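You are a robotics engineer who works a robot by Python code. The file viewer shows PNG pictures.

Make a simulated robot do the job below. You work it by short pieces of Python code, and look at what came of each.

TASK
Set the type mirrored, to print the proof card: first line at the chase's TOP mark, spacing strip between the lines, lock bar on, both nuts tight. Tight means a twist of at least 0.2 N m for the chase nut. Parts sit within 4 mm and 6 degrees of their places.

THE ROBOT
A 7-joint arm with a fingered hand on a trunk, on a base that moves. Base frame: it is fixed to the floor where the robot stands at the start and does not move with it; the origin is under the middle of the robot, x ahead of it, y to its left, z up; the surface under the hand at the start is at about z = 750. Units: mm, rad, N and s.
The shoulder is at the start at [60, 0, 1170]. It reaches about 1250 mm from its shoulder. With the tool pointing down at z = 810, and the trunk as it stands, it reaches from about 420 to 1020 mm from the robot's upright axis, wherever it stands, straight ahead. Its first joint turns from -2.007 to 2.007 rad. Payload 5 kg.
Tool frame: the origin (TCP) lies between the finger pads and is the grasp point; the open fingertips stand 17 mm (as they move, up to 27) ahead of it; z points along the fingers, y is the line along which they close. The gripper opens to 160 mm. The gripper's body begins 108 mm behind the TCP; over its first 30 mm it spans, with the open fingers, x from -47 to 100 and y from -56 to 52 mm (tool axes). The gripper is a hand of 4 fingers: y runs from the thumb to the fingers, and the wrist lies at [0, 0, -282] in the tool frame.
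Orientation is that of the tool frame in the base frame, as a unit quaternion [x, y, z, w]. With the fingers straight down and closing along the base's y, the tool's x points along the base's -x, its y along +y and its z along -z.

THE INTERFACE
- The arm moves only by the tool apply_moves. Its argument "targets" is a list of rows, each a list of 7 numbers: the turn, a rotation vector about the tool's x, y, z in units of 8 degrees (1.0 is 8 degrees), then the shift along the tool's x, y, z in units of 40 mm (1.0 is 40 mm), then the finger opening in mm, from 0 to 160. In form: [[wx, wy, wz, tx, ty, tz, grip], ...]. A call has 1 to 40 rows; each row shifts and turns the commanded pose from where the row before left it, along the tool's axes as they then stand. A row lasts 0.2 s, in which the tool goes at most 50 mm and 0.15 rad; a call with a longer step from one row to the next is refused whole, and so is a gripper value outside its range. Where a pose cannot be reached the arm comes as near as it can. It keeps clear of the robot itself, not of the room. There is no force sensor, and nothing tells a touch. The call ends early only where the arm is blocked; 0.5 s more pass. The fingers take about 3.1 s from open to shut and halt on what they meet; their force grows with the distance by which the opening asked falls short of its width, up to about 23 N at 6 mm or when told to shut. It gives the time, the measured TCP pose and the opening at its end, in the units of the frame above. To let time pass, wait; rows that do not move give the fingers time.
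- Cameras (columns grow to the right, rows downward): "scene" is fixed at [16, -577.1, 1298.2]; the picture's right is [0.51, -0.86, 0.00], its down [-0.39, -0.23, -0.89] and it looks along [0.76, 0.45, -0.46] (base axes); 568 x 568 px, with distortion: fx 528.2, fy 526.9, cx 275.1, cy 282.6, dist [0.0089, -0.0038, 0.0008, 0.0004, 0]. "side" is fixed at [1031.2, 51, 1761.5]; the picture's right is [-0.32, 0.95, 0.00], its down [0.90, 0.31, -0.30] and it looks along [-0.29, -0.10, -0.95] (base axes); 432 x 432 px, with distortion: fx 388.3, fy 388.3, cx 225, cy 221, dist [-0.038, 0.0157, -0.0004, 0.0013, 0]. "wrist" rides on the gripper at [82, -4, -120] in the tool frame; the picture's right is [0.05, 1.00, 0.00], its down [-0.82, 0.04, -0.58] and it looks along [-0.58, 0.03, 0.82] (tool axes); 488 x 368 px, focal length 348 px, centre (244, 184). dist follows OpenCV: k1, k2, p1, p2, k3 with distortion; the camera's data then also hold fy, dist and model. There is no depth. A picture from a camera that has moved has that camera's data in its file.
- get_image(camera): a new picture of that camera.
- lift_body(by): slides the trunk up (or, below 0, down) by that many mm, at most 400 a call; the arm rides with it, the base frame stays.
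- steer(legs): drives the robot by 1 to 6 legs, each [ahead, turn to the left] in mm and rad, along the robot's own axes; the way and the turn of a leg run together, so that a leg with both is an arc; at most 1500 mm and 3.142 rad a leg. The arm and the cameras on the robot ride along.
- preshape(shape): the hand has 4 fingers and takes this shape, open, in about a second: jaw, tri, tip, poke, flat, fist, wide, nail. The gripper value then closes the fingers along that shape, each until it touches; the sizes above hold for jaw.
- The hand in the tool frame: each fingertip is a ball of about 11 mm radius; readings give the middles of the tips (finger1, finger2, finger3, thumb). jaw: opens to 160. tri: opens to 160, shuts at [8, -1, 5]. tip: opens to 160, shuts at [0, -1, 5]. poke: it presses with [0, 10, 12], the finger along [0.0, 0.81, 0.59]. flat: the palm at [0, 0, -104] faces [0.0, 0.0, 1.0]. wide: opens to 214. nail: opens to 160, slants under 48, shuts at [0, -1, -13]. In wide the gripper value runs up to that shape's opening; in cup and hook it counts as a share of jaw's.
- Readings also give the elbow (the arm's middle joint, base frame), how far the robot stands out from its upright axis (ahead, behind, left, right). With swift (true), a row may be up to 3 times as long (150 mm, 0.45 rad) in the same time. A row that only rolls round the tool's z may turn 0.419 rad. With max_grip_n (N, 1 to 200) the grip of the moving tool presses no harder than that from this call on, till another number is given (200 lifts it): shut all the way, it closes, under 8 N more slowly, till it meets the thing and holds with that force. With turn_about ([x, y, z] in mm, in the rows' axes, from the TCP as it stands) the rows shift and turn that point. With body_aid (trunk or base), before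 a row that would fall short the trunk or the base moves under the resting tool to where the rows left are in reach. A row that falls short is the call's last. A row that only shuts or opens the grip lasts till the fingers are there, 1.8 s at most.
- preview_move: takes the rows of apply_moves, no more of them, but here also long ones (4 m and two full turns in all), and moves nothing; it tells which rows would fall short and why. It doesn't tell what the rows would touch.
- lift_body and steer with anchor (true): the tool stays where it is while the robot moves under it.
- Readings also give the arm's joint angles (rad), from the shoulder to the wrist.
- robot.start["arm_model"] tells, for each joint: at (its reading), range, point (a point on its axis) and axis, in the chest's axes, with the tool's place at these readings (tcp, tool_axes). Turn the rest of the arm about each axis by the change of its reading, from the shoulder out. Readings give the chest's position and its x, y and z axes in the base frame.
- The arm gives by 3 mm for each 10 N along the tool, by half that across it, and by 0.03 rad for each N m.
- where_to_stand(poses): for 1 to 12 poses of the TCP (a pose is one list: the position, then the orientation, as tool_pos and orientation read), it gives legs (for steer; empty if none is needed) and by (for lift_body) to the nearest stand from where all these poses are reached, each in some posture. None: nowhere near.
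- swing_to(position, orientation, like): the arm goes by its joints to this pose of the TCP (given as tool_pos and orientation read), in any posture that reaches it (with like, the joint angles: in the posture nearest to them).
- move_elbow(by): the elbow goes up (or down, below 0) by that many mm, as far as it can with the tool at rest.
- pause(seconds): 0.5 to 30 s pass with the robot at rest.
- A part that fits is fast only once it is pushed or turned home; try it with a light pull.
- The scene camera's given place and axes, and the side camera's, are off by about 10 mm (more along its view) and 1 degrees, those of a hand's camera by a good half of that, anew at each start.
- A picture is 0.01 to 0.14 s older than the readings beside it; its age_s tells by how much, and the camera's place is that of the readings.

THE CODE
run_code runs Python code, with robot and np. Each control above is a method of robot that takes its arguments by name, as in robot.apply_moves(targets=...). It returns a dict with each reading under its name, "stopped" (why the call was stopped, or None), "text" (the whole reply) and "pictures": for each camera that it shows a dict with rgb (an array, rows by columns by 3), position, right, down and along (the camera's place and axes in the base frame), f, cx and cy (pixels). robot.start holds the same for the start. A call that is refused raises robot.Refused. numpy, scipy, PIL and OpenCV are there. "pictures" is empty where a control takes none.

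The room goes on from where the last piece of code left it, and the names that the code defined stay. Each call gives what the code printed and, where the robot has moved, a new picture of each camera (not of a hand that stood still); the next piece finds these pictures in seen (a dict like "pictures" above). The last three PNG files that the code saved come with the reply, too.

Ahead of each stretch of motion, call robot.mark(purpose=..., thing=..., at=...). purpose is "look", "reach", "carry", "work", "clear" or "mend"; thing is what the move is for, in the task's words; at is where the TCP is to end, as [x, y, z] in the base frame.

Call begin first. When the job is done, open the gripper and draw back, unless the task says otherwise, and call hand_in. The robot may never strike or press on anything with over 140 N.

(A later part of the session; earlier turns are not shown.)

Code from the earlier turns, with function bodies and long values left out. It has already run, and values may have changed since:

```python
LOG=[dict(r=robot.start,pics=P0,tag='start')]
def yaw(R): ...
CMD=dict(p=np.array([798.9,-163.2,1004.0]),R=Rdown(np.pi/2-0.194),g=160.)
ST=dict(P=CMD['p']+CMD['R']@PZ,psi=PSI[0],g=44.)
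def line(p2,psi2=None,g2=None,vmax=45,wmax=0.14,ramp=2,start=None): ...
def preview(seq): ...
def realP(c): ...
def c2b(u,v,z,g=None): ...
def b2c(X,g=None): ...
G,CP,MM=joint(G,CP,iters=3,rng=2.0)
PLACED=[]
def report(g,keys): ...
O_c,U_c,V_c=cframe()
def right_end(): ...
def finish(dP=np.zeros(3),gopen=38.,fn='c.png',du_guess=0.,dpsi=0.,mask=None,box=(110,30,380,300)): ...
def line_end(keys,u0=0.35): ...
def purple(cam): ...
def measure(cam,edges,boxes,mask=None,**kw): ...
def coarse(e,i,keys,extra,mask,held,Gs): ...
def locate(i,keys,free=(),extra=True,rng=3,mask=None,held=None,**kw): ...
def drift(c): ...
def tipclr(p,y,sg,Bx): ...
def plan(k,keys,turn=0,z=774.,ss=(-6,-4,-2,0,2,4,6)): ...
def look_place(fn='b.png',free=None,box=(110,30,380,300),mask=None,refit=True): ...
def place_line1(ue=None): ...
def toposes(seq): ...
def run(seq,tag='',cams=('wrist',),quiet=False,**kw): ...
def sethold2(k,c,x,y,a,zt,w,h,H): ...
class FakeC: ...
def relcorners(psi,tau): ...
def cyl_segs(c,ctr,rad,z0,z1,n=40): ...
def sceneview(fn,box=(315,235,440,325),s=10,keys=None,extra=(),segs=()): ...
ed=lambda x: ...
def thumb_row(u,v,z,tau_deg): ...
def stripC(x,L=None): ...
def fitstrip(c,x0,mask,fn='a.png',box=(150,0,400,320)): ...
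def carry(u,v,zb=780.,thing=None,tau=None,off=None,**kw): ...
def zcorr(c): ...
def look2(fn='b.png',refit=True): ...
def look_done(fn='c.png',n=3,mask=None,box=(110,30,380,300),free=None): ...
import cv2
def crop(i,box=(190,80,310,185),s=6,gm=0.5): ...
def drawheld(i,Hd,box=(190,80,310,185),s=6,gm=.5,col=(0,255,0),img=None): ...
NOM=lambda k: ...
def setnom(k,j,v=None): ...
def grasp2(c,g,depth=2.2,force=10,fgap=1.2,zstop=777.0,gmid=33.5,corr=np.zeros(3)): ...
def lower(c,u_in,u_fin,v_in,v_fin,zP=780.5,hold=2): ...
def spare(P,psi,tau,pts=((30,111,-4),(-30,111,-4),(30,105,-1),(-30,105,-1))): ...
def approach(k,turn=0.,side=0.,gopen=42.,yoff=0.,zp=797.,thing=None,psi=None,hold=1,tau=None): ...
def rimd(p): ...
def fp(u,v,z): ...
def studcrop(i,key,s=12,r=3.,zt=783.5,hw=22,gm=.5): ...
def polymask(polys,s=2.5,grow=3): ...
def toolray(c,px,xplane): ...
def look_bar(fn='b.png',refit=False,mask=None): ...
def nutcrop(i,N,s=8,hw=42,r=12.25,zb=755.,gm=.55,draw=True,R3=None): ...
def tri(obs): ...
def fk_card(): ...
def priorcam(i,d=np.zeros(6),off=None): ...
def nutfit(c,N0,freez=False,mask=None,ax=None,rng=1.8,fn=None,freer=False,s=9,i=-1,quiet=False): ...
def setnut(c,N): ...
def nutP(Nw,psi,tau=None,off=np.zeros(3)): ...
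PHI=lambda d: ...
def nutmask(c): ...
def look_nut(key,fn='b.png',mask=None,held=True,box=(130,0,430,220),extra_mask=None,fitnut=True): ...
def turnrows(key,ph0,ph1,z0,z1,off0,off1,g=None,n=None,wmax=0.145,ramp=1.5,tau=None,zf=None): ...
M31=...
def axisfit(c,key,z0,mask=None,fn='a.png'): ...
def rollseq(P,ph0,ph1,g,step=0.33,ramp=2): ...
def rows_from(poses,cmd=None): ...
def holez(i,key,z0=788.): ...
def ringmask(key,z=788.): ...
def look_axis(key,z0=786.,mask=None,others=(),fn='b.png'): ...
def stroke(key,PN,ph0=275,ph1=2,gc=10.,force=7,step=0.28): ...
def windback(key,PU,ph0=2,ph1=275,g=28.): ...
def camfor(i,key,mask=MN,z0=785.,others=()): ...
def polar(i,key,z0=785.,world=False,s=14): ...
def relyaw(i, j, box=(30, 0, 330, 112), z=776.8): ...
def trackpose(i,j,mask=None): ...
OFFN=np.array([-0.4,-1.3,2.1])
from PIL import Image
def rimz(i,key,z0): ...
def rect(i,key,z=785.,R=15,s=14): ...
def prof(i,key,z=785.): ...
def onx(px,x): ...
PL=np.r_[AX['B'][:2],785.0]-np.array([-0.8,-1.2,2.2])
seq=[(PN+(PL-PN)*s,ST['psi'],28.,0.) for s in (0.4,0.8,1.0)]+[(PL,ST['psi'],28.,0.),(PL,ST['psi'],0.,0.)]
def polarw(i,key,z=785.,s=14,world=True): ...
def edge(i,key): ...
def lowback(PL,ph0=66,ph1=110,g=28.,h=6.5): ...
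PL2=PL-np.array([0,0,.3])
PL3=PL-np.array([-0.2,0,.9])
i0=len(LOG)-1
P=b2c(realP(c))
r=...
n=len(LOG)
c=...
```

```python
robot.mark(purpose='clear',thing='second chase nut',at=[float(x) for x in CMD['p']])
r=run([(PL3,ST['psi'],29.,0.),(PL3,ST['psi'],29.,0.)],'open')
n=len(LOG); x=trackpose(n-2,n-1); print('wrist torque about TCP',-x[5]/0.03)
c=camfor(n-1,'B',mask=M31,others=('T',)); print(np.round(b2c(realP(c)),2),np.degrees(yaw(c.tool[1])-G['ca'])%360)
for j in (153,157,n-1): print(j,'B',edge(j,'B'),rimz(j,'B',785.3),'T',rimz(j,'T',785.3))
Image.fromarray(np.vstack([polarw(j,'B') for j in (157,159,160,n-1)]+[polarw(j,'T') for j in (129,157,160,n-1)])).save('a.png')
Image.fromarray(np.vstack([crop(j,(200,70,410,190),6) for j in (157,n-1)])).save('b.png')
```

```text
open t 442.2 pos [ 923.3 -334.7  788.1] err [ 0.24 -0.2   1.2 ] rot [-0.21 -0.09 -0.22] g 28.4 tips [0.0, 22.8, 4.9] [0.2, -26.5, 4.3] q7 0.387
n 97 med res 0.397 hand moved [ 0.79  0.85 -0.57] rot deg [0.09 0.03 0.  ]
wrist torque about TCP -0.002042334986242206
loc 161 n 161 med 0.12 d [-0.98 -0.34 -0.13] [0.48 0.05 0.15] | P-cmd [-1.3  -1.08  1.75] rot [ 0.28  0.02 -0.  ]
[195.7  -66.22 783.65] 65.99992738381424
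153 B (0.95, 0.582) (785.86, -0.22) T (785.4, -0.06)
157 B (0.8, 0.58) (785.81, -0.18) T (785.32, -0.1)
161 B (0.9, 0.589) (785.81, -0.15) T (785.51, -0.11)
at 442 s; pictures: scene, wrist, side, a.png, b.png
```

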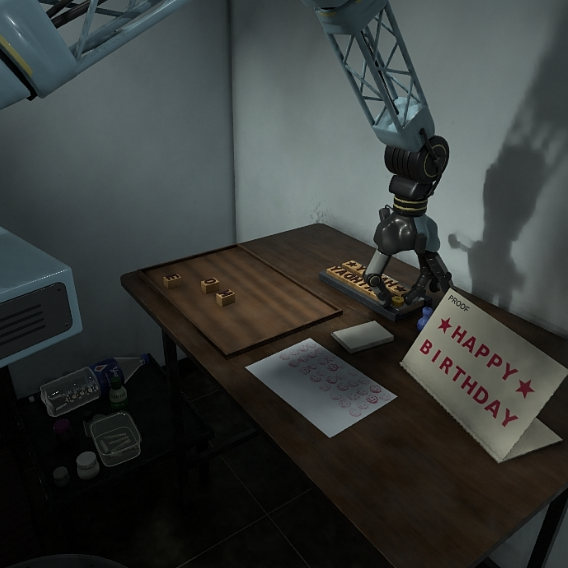

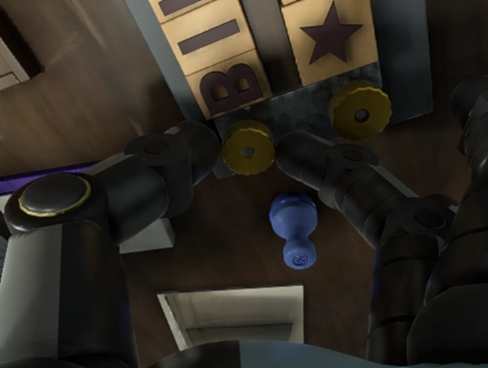

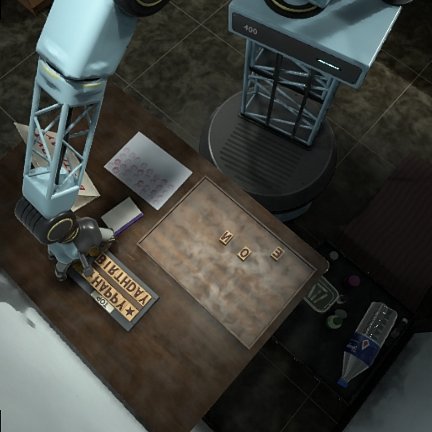

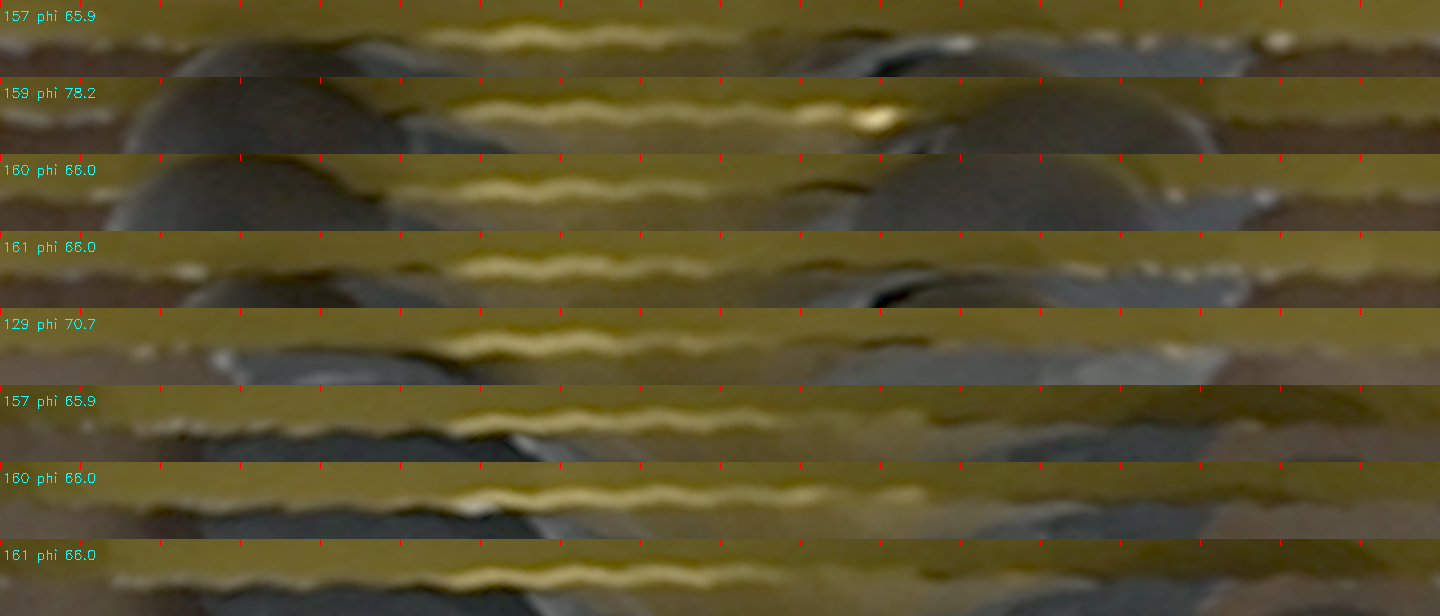

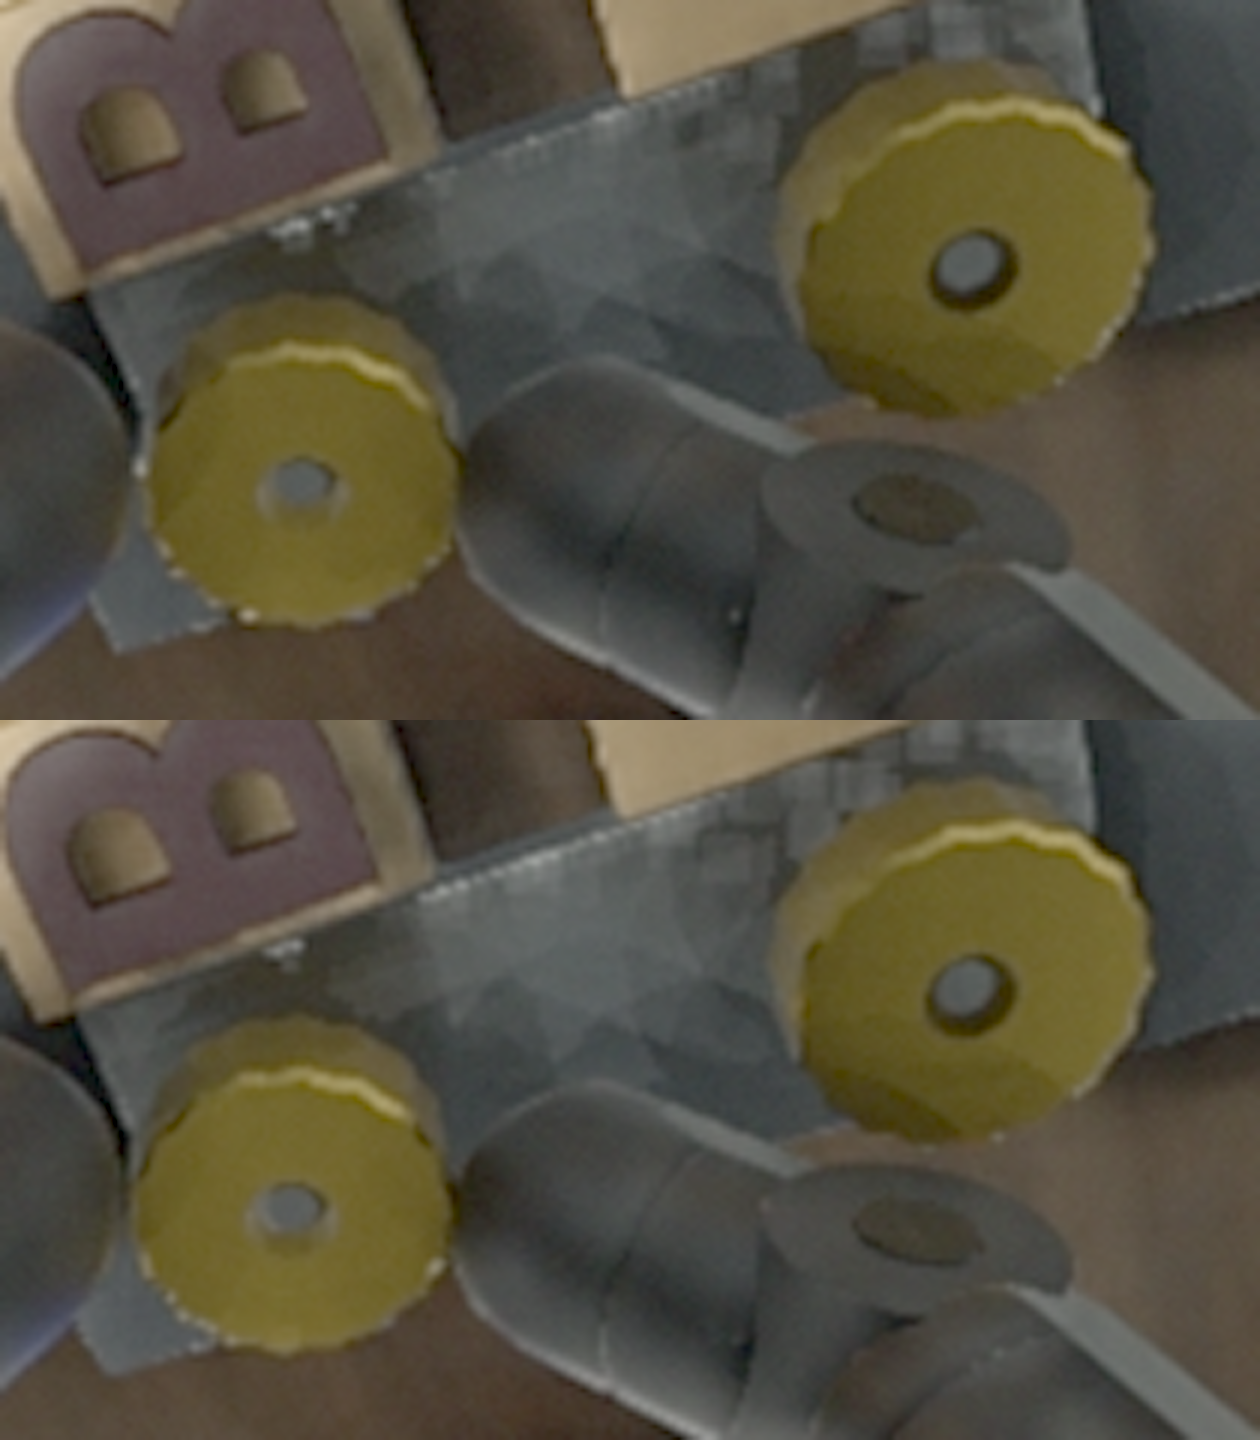

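```python
PL4=np.r_[PL3[:2],PL[2]]
robot.mark(purpose='work',thing='second chase nut (tighten)',at=[float(PL4[0]),float(PL4[1]),float(PL4[2]+5)])
up=np.array([0,0,1.])
r=run([(PL4+up,PHI(72),28.,0.),(PL4+up*.6,PHI(79),28.,0.),(PL4,PHI(79),28.,0.),(PL4,PHI(79),0.,0.)],'firm grip',max_grip_n=200)
i0=len(LOG)-1; c=camfor(i0,'B',others=('T',)); P=b2c(realP(c)); print(np.round(P,2), r['fingertips'])
if not r['stopped'] and np.hypot(P[0]-195.7,P[1]+65.9)<1.6 and r['grip_width']>17:
    r=run(rollseq(PL4,79,65,0.,step=0.09,ramp=1),'tighten',max_grip_n=200)
n=len(LOG)
for j in range(i0,n): c=camfor(j,'B',others=('T',)); print(j,np.round(b2c(realP(c)),2),np.degrees(yaw(c.tool[1])-G['ca'])%360)
Image.fromarray(np.vstack([polarw(j,'B') for j in range(i0-2,n)])).save('a.png')
Image.fromarray(np.hstack([crop(j,(205,110,295,190),5) for j in range(i0,n)])).save('b.png')
x=trackpose(n-2,n-1) if False else None
```

```text
firm grip t 444.2 pos [ 922.6 -334.7  790.3] err [-0.46 -0.2   2.5 ] rot [-0.46 -0.12 -0.59] g 21.7 tips [0.4, 19.5, 4.4] [0.0, -20.8, 3.0] q7 0.218
loc 162 n 212 med 0.13 d [-0.77 -0.66 -0.51] [ 0.91 -0.04  0.18] | P-cmd [-1.44 -1.41  1.58] rot [ 0.54 -0.1  -0.25]
[196.06 -66.22 784.38] [[30.5, 109.5, -3.9], [0.4, 19.5, 4.4], [-30.4, 111.5, -4.4], [0.0, -20.8, 3.0]]
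tighten t 445.3 pos [ 923.  -334.5  790.3] err [-0.06  0.    2.5 ] rot [-0.36 -0.02  0.12] g 21.4 tips [0.4, 19.5, 4.4] [0.0, -20.8, 3.0] q7 0.394
162 [196.06 -66.22 784.38] 78.74602489569094
loc 163 n 137 med 0.11 d [-0.66 -0.61 -1.02] [0.78 0.03 0.46] | P-cmd [-0.92 -1.11  1.38] rot [0.5  0.04 0.5 ]
163 [195.59 -65.86 784.18] 65.50157606839882
at 445 s; pictures: scene, wrist, side, a.png, b.png
```

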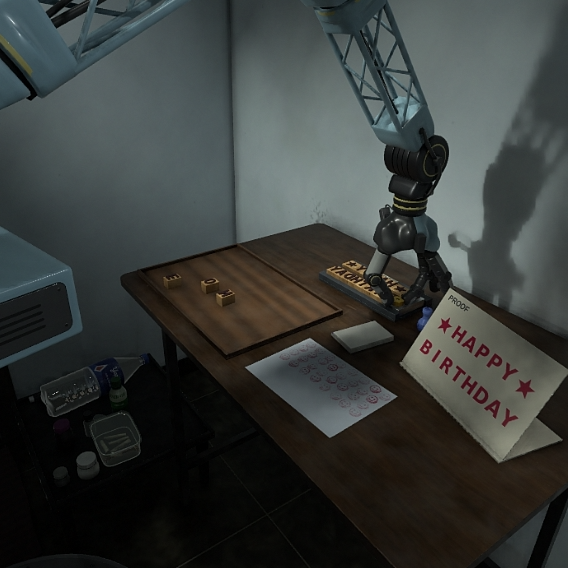

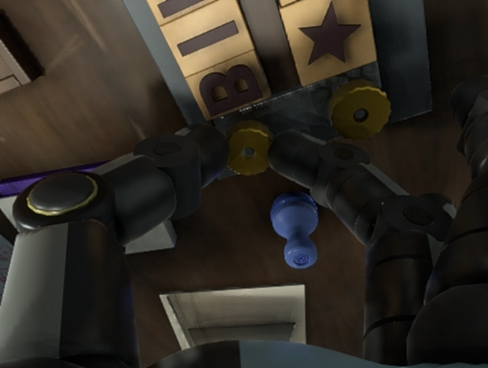

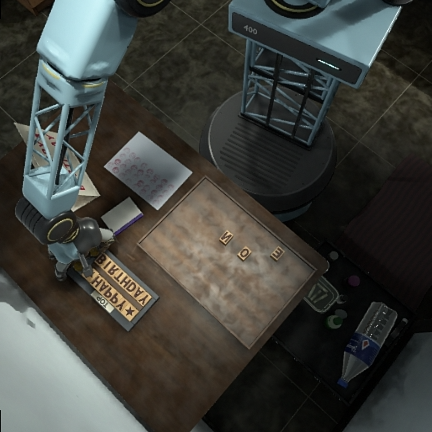

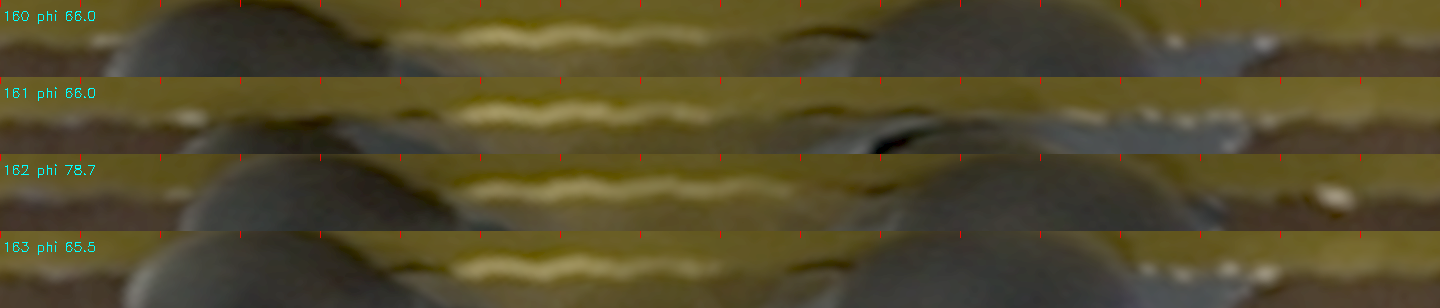

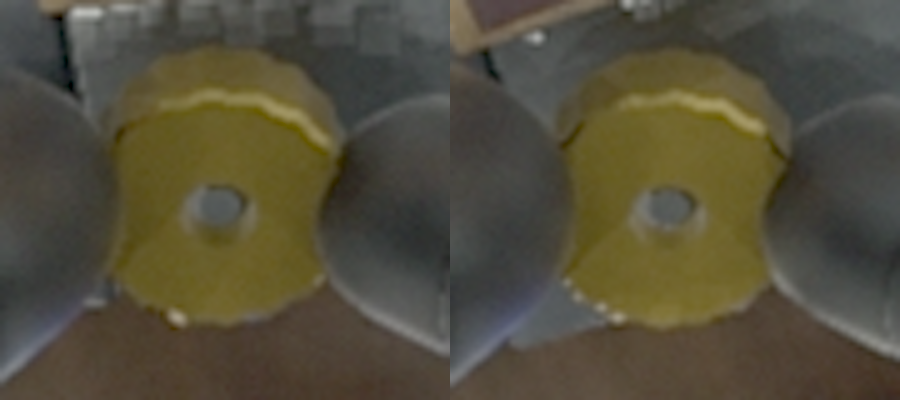

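```python
robot.mark(purpose='clear',thing='second chase nut',at=[float(x) for x in CMD['p']])
r=run([(PL4,ST['psi'],29.,0.),(PL4,ST['psi'],29.,0.)],'open')
n=len(LOG); x=trackpose(n-2,n-1); print('wrist torque about TCP',-x[5]/0.03)
c=camfor(n-1,'B',mask=M31,others=('T',)); print(np.round(b2c(realP(c)),2),np.degrees(yaw(c.tool[1])-G['ca'])%360)
Image.fromarray(np.vstack([polarw(j,'B') for j in (161,162,163,n-1)]+[polarw(j,'T') for j in (129,161,n-1)])).save('a.png')
print(PLACED); print(r['text'][:1500])
```

```text
open t 446.7 pos [ 923.  -334.5  790.2] err [-0.06  0.    2.4 ] rot [-0.4   0.09 -0.09] g 28.3 tips [-0.8, 23.2, 4.8] [-0.4, -24.1, 3.3] q7 0.398
n 75 med res 0.162 hand moved [ 0.    0.03 -0.15] rot deg [-0.04  0.02 -0.41]
wrist torque about TCP 0.23570040280929286
loc 164 n 164 med 0.14 d [-0.36 -0.22 -1.06] [0.39 0.04 0.15] | P-cmd [-0.9  -0.6   1.43] rot [0.08 0.06 0.05]
[195.11 -66.03 784.23] 65.05488599482736
['S2', 'Y1', 'P1', 'P2', 'A1', 'H2', 'S1', 'Y2', 'A2', 'D', 'H1', 'T', 'R', 'I', 'B']
time_s: 446.7
tool_pos: [923.0, -334.5, 790.2]
orientation: [0.931, 0.364, -0.002, 0.003]
grip_width: 28.3
shape: tip
fingertips: [[30.0, 95.0, 3.6], [-0.8, 23.2, 4.8], [-29.7, 96.7, 4.4], [-0.4, -24.1, 3.3]]
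joint angles: [0.208, 0.979, -0.021, 1.515, 0.019, 0.644, 0.398]
elbow: [637.7, -199.6, 1413.5]
joints allow a turn about the tool's z of: [3.316, -4.189]
trunk travel left (down, up): [-525.0, 465.0]
robot x, y, heading: [174.2, -17.9, -0.193]
stands out: [904.0, 310.0, 350.0, 350.0]
chest position: [177.4, -17.9, 1169.7]
chest axes: [[0.9812, -0.1932, -0.0001], [0.1932, 0.9812, 0.0], [0.0001, 0.0, 1.0]]
at 447 s; pictures: scene, wrist, side, a.png
```

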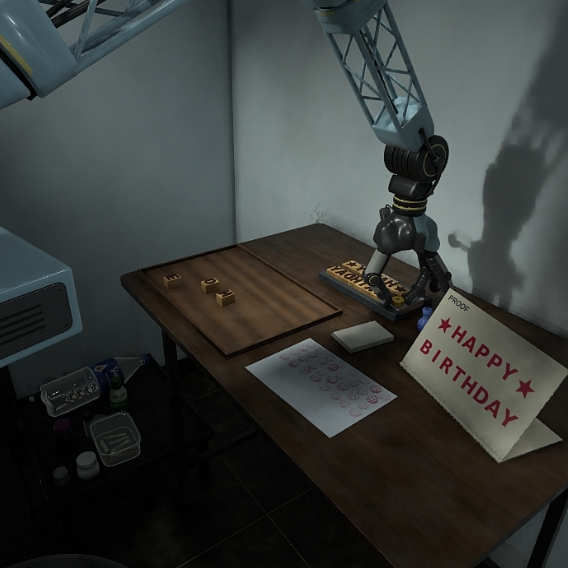

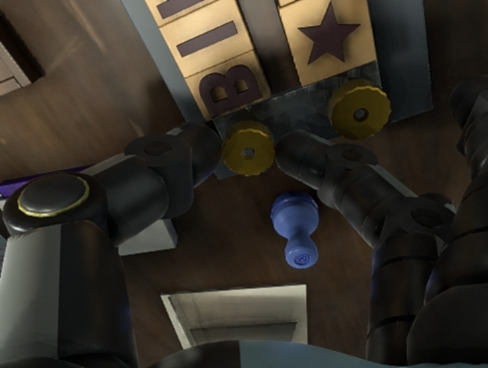

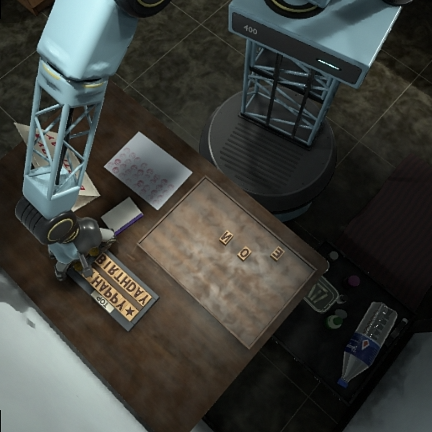

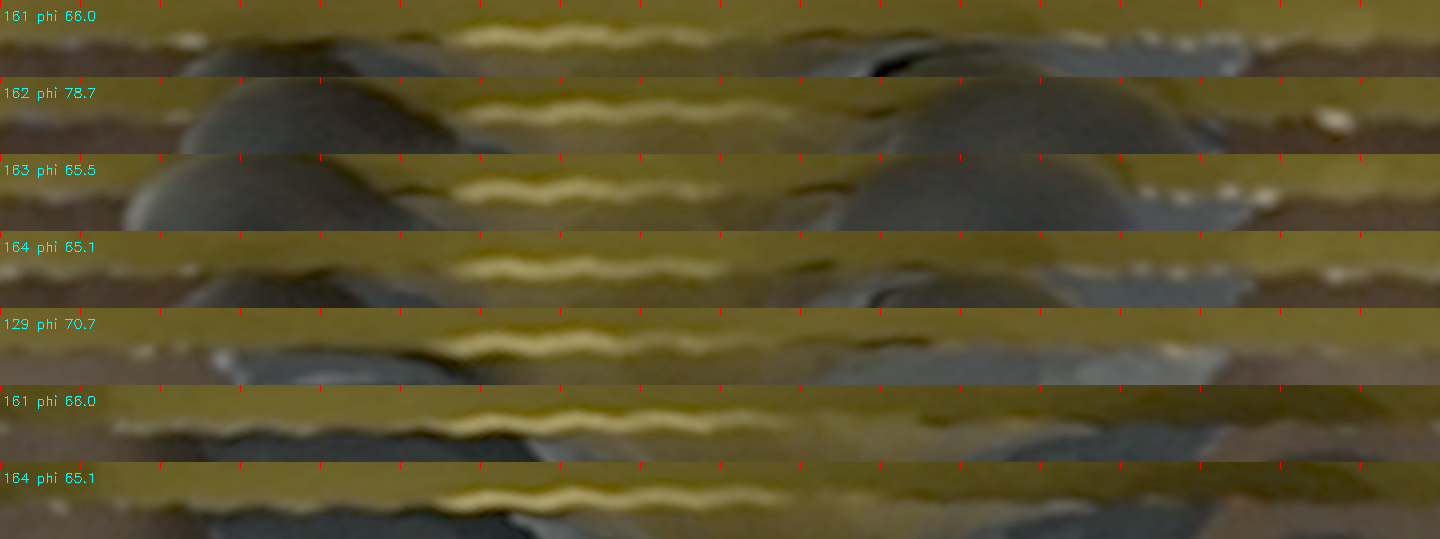

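```python
Pf=c2b(np.array([55.,-50.,950.]))
seq=[(PL4+np.array([0,0,d]),ST['psi'],29.,0.) for d in (6,20,42)]
seq+=[(P,a,g,0.) for (P,a,g) in [s[:3] for s in line(Pf,ST['psi'],100.,vmax=42,wmax=0.14,ramp=2.5,start=(seq[-1][0],ST['psi'],29.))]]
seq+=[seq[-1]]*3
print(Pf,len(seq)); print(preview(seq)[:400])
robot.mark(purpose='clear',thing='locked chase',at=[float(Pf[0]),float(Pf[1]),float(Pf[2]+5)])
r=run(seq,'retreat',cams=('wrist','scene','side'))
Image.fromarray(crop(len(LOG)-1,(60,0,440,340),3,0.6)).save('a.png')
```

```text
Traceback (most recent call last):
  File "code196", line 1, in <module>
    Pf=c2b(np.array([55.,-50.,950.]))
TypeError: c2b() missing 2 required positional arguments: 'v' and 'z'
at 447 s; pictures: none, as the robot has not moved
```

```python
Pf=np.array(c2b(55.,-50.,950.),float)
seq=[(PL4+np.array([0,0,d]),ST['psi'],29.,0.) for d in (6,20,42)]
seq+=[(P,a,g,0.) for (P,a,g) in [s[:3] for s in line(Pf,ST['psi'],100.,vmax=42,wmax=0.14,ramp=2.5,start=(seq[-1][0],ST['psi'],29.))]]
seq+=[seq[-1]]*3
print(Pf,len(seq),b2c(Pf)); print(preview(seq)[:400])
robot.mark(purpose='clear',thing='locked chase',at=[float(Pf[0]),float(Pf[1]),float(Pf[2]+5)])
r=run(seq,'retreat',cams=('wrist',))
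Image.fromarray(crop(len(LOG)-1,(60,0,440,340),3,0.6)).save('a.png')
```

```text
[ 989.95 -211.44  950.  ] 13 [ 55. -50. 950.]
every row is in reach
fingertips at the last pose, as now bent (base frame): [[1077.0, -261.0, 953.0], [1006.0, -228.0, 952.0], [1034.0, -303.0, 953.0], [974.0, -193.0, 954.0]]
retreat t 449.8 pos [ 989.8 -210.4  956.9] err [-0.15  1.04  1.9 ] rot [-0.4   0.09 -0.09] g 96.9 tips [-0.2, 59.7, 5.8] [-0.5, -61.8, 3.1] q7 0.572
at 450 s; pictures: scene, wrist, side, a.png
```

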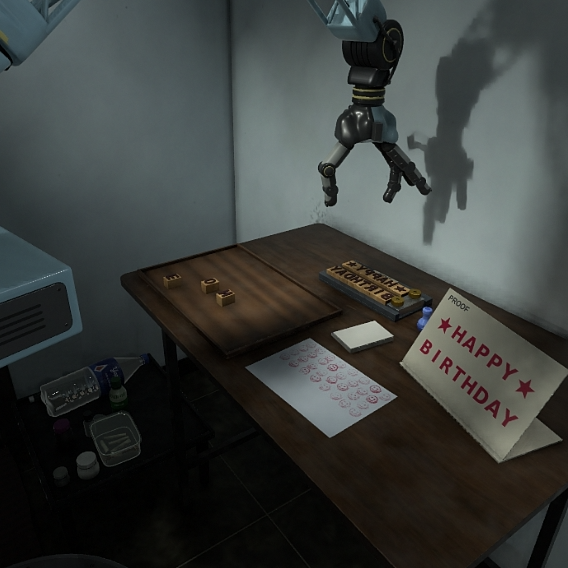

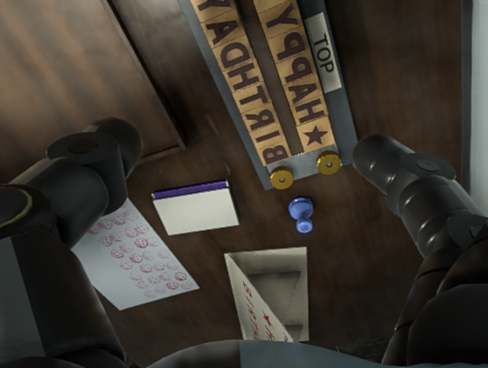

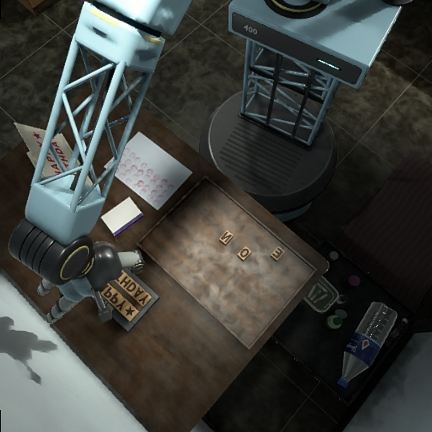

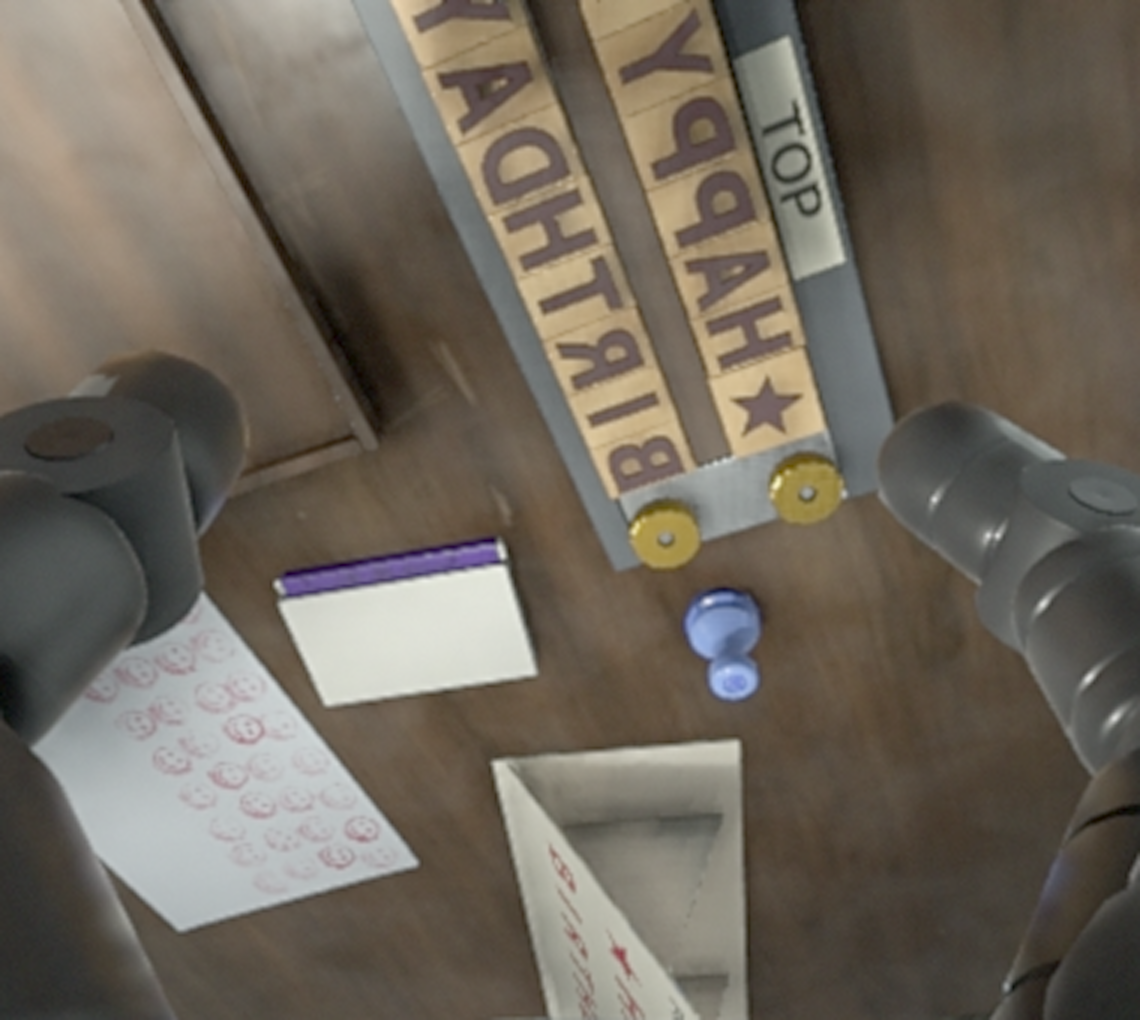

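```python
i=len(LOG)-1
try:
    c0=priorcam(i,off=OFFN); del LOG[i]['d']
    m=np.zeros((368,488),bool); m[110:,:150]=True; m[125:,350:]=True; m[330:]=True
    m=m|ringmask('T',785.)(c0)|ringmask('B',785.)(c0)
    c,g=locate(i,PLACED,[],soft=[k+q for k in PLACED if k not in('S2',) for q in 'xya']+['bx','by','ba','sx','sy','sa'],extra=['strip','bar'],mask=m,rng=4)
    report(g,PLACED)
except Exception as e: print('fit',repr(e)); c=c0
def ortho(c,z=778.3,s=4):
    u=np.arange(-15,230,1/s); v=np.arange(30,-100,-1/s); o=np.array(c2b(0.,0.,z)); X=o+u[None,:,None]*U_c+v[:,None,None]*V_c
    p=c.proj(X).astype(np.float32); im=cv2.remap(c.rgb,p[...,0],p[...,1],cv2.INTER_CUBIC); return (255*(im/255.)**.6).astype(np.uint8)
j=147
Image.fromarray(np.vstack([ortho(c)[:,::-1],ortho(LOG[j]['cam'])[:,::-1]])).save('a.png')
a=robot.start['pictures']['scene']['rgb']; b=seen['scene']['rgb']
f=lambda x:np.array(Image.fromarray((255*(x[210:480,110:568]/255.)**.6).astype(np.uint8)).resize((1145,675),Image.BICUBIC))
Image.fromarray(np.vstack([f(a),f(b)])).save('b.png')
```

```text
loc 165 n 116 med 0.14 d [-0.69 -0.94 -0.17] [-0.    0.12  0.09] | P-cmd [-1.28 -1.32  2.11] rot [-0.27  0.15 -0.02]
  S2 u 16.97 (0.40..33.54) v -16.25 yaw 0.00
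  Y1 u 44.60 (33.56..55.64) v -16.18 yaw 0.41
  P1 u 66.66 (55.62..77.70) v -16.13 yaw 0.37
  P2 u 87.81 (76.77..98.85) v -16.18 yaw -0.11
  A1 u 111.03 (99.99..122.07) v -16.17 yaw 0.15
  H2 u 133.83 (122.79..144.87) v -16.18 yaw -0.16
  S1 u 161.50 (144.93..178.07) v -17.28 yaw 0.14
  Y2 u 11.59 (0.55..22.63) v -62.60 yaw -0.01
  A2 u 33.46 (22.42..44.50) v -63.20 yaw 0.08
  D u 55.80 (44.76..66.84) v -63.23 yaw 0.54
  H1 u 77.60 (66.56..88.64) v -62.61 yaw -0.25
  T u 100.03 (88.99..111.07) v -63.04 yaw -0.00
  R u 121.24 (110.20..132.28) v -63.36 yaw 0.88
  I u 143.33 (132.29..154.37) v -63.20 yaw 0.88
  B u 167.01 (155.97..178.05) v -63.50 yaw 1.33
at 450 s; pictures: a.png, b.png
```

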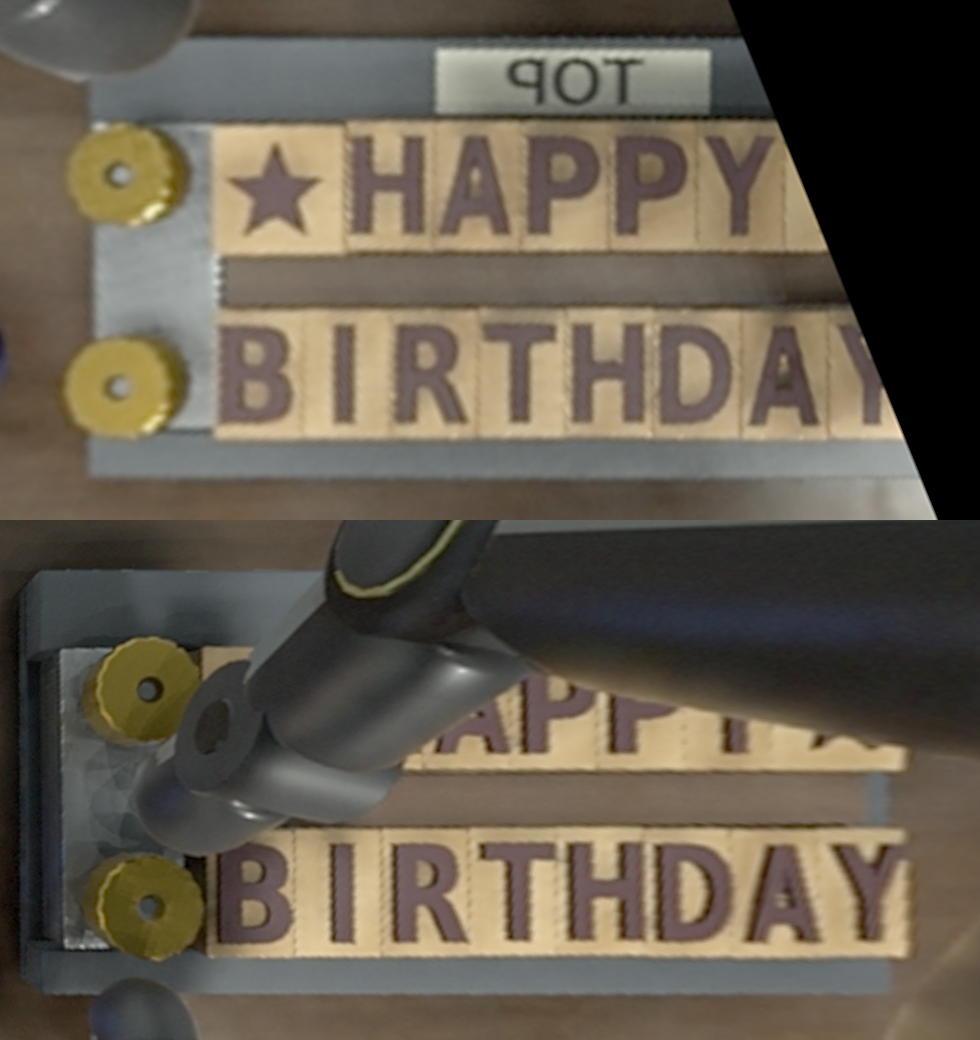

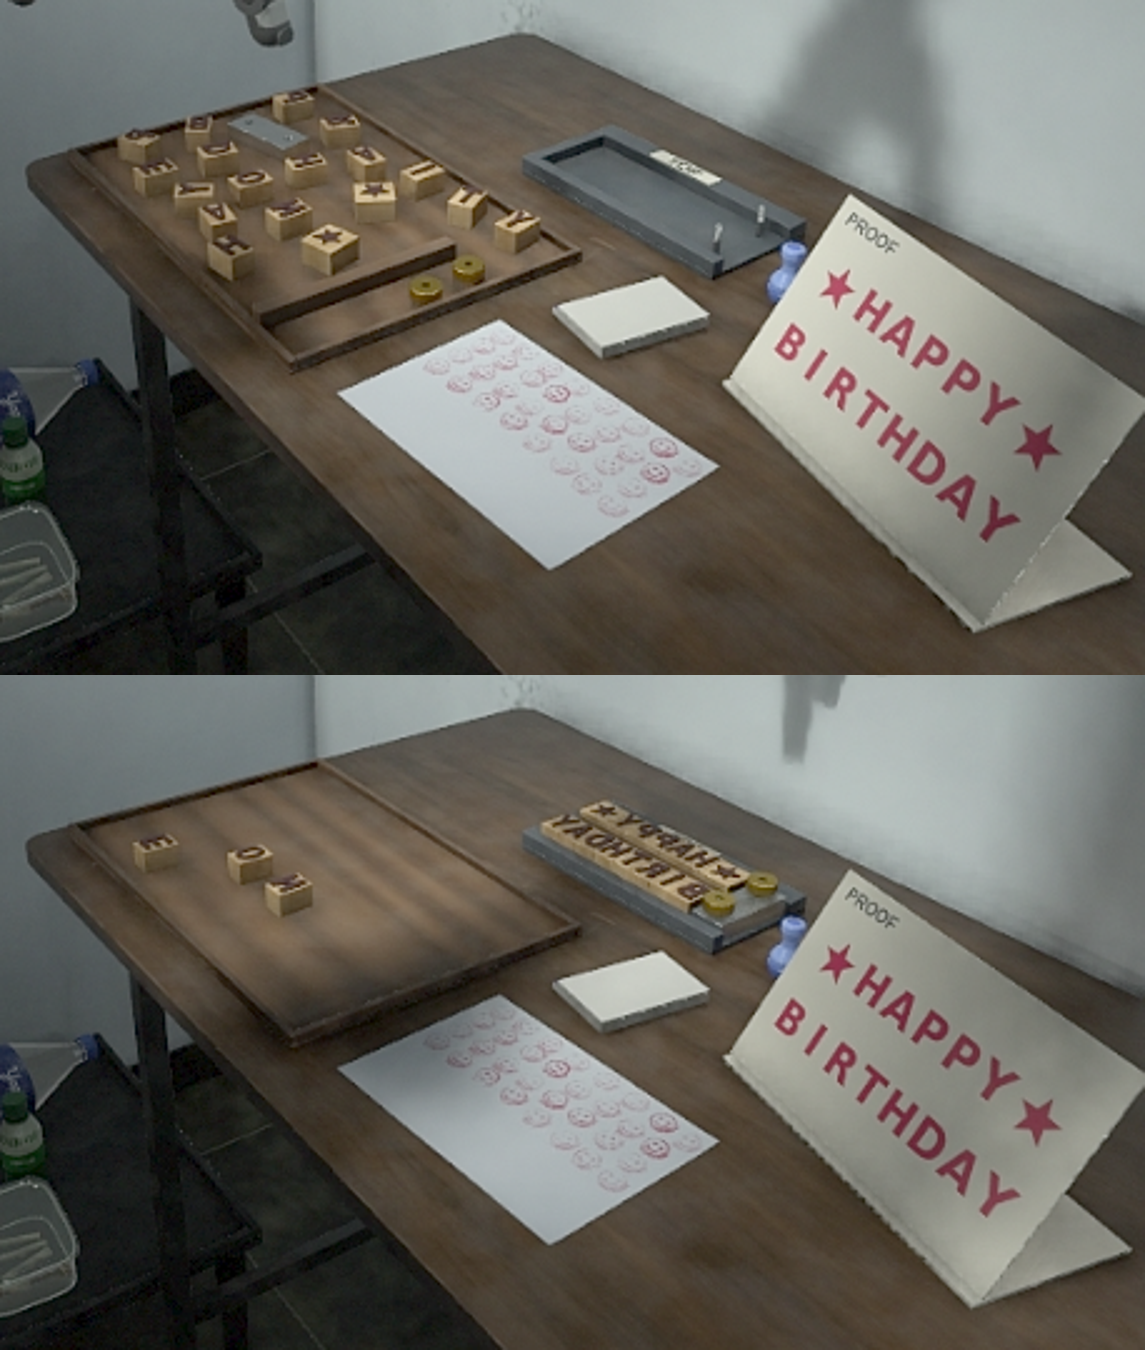

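Request:
hand_in()

```text
Handed in.
```

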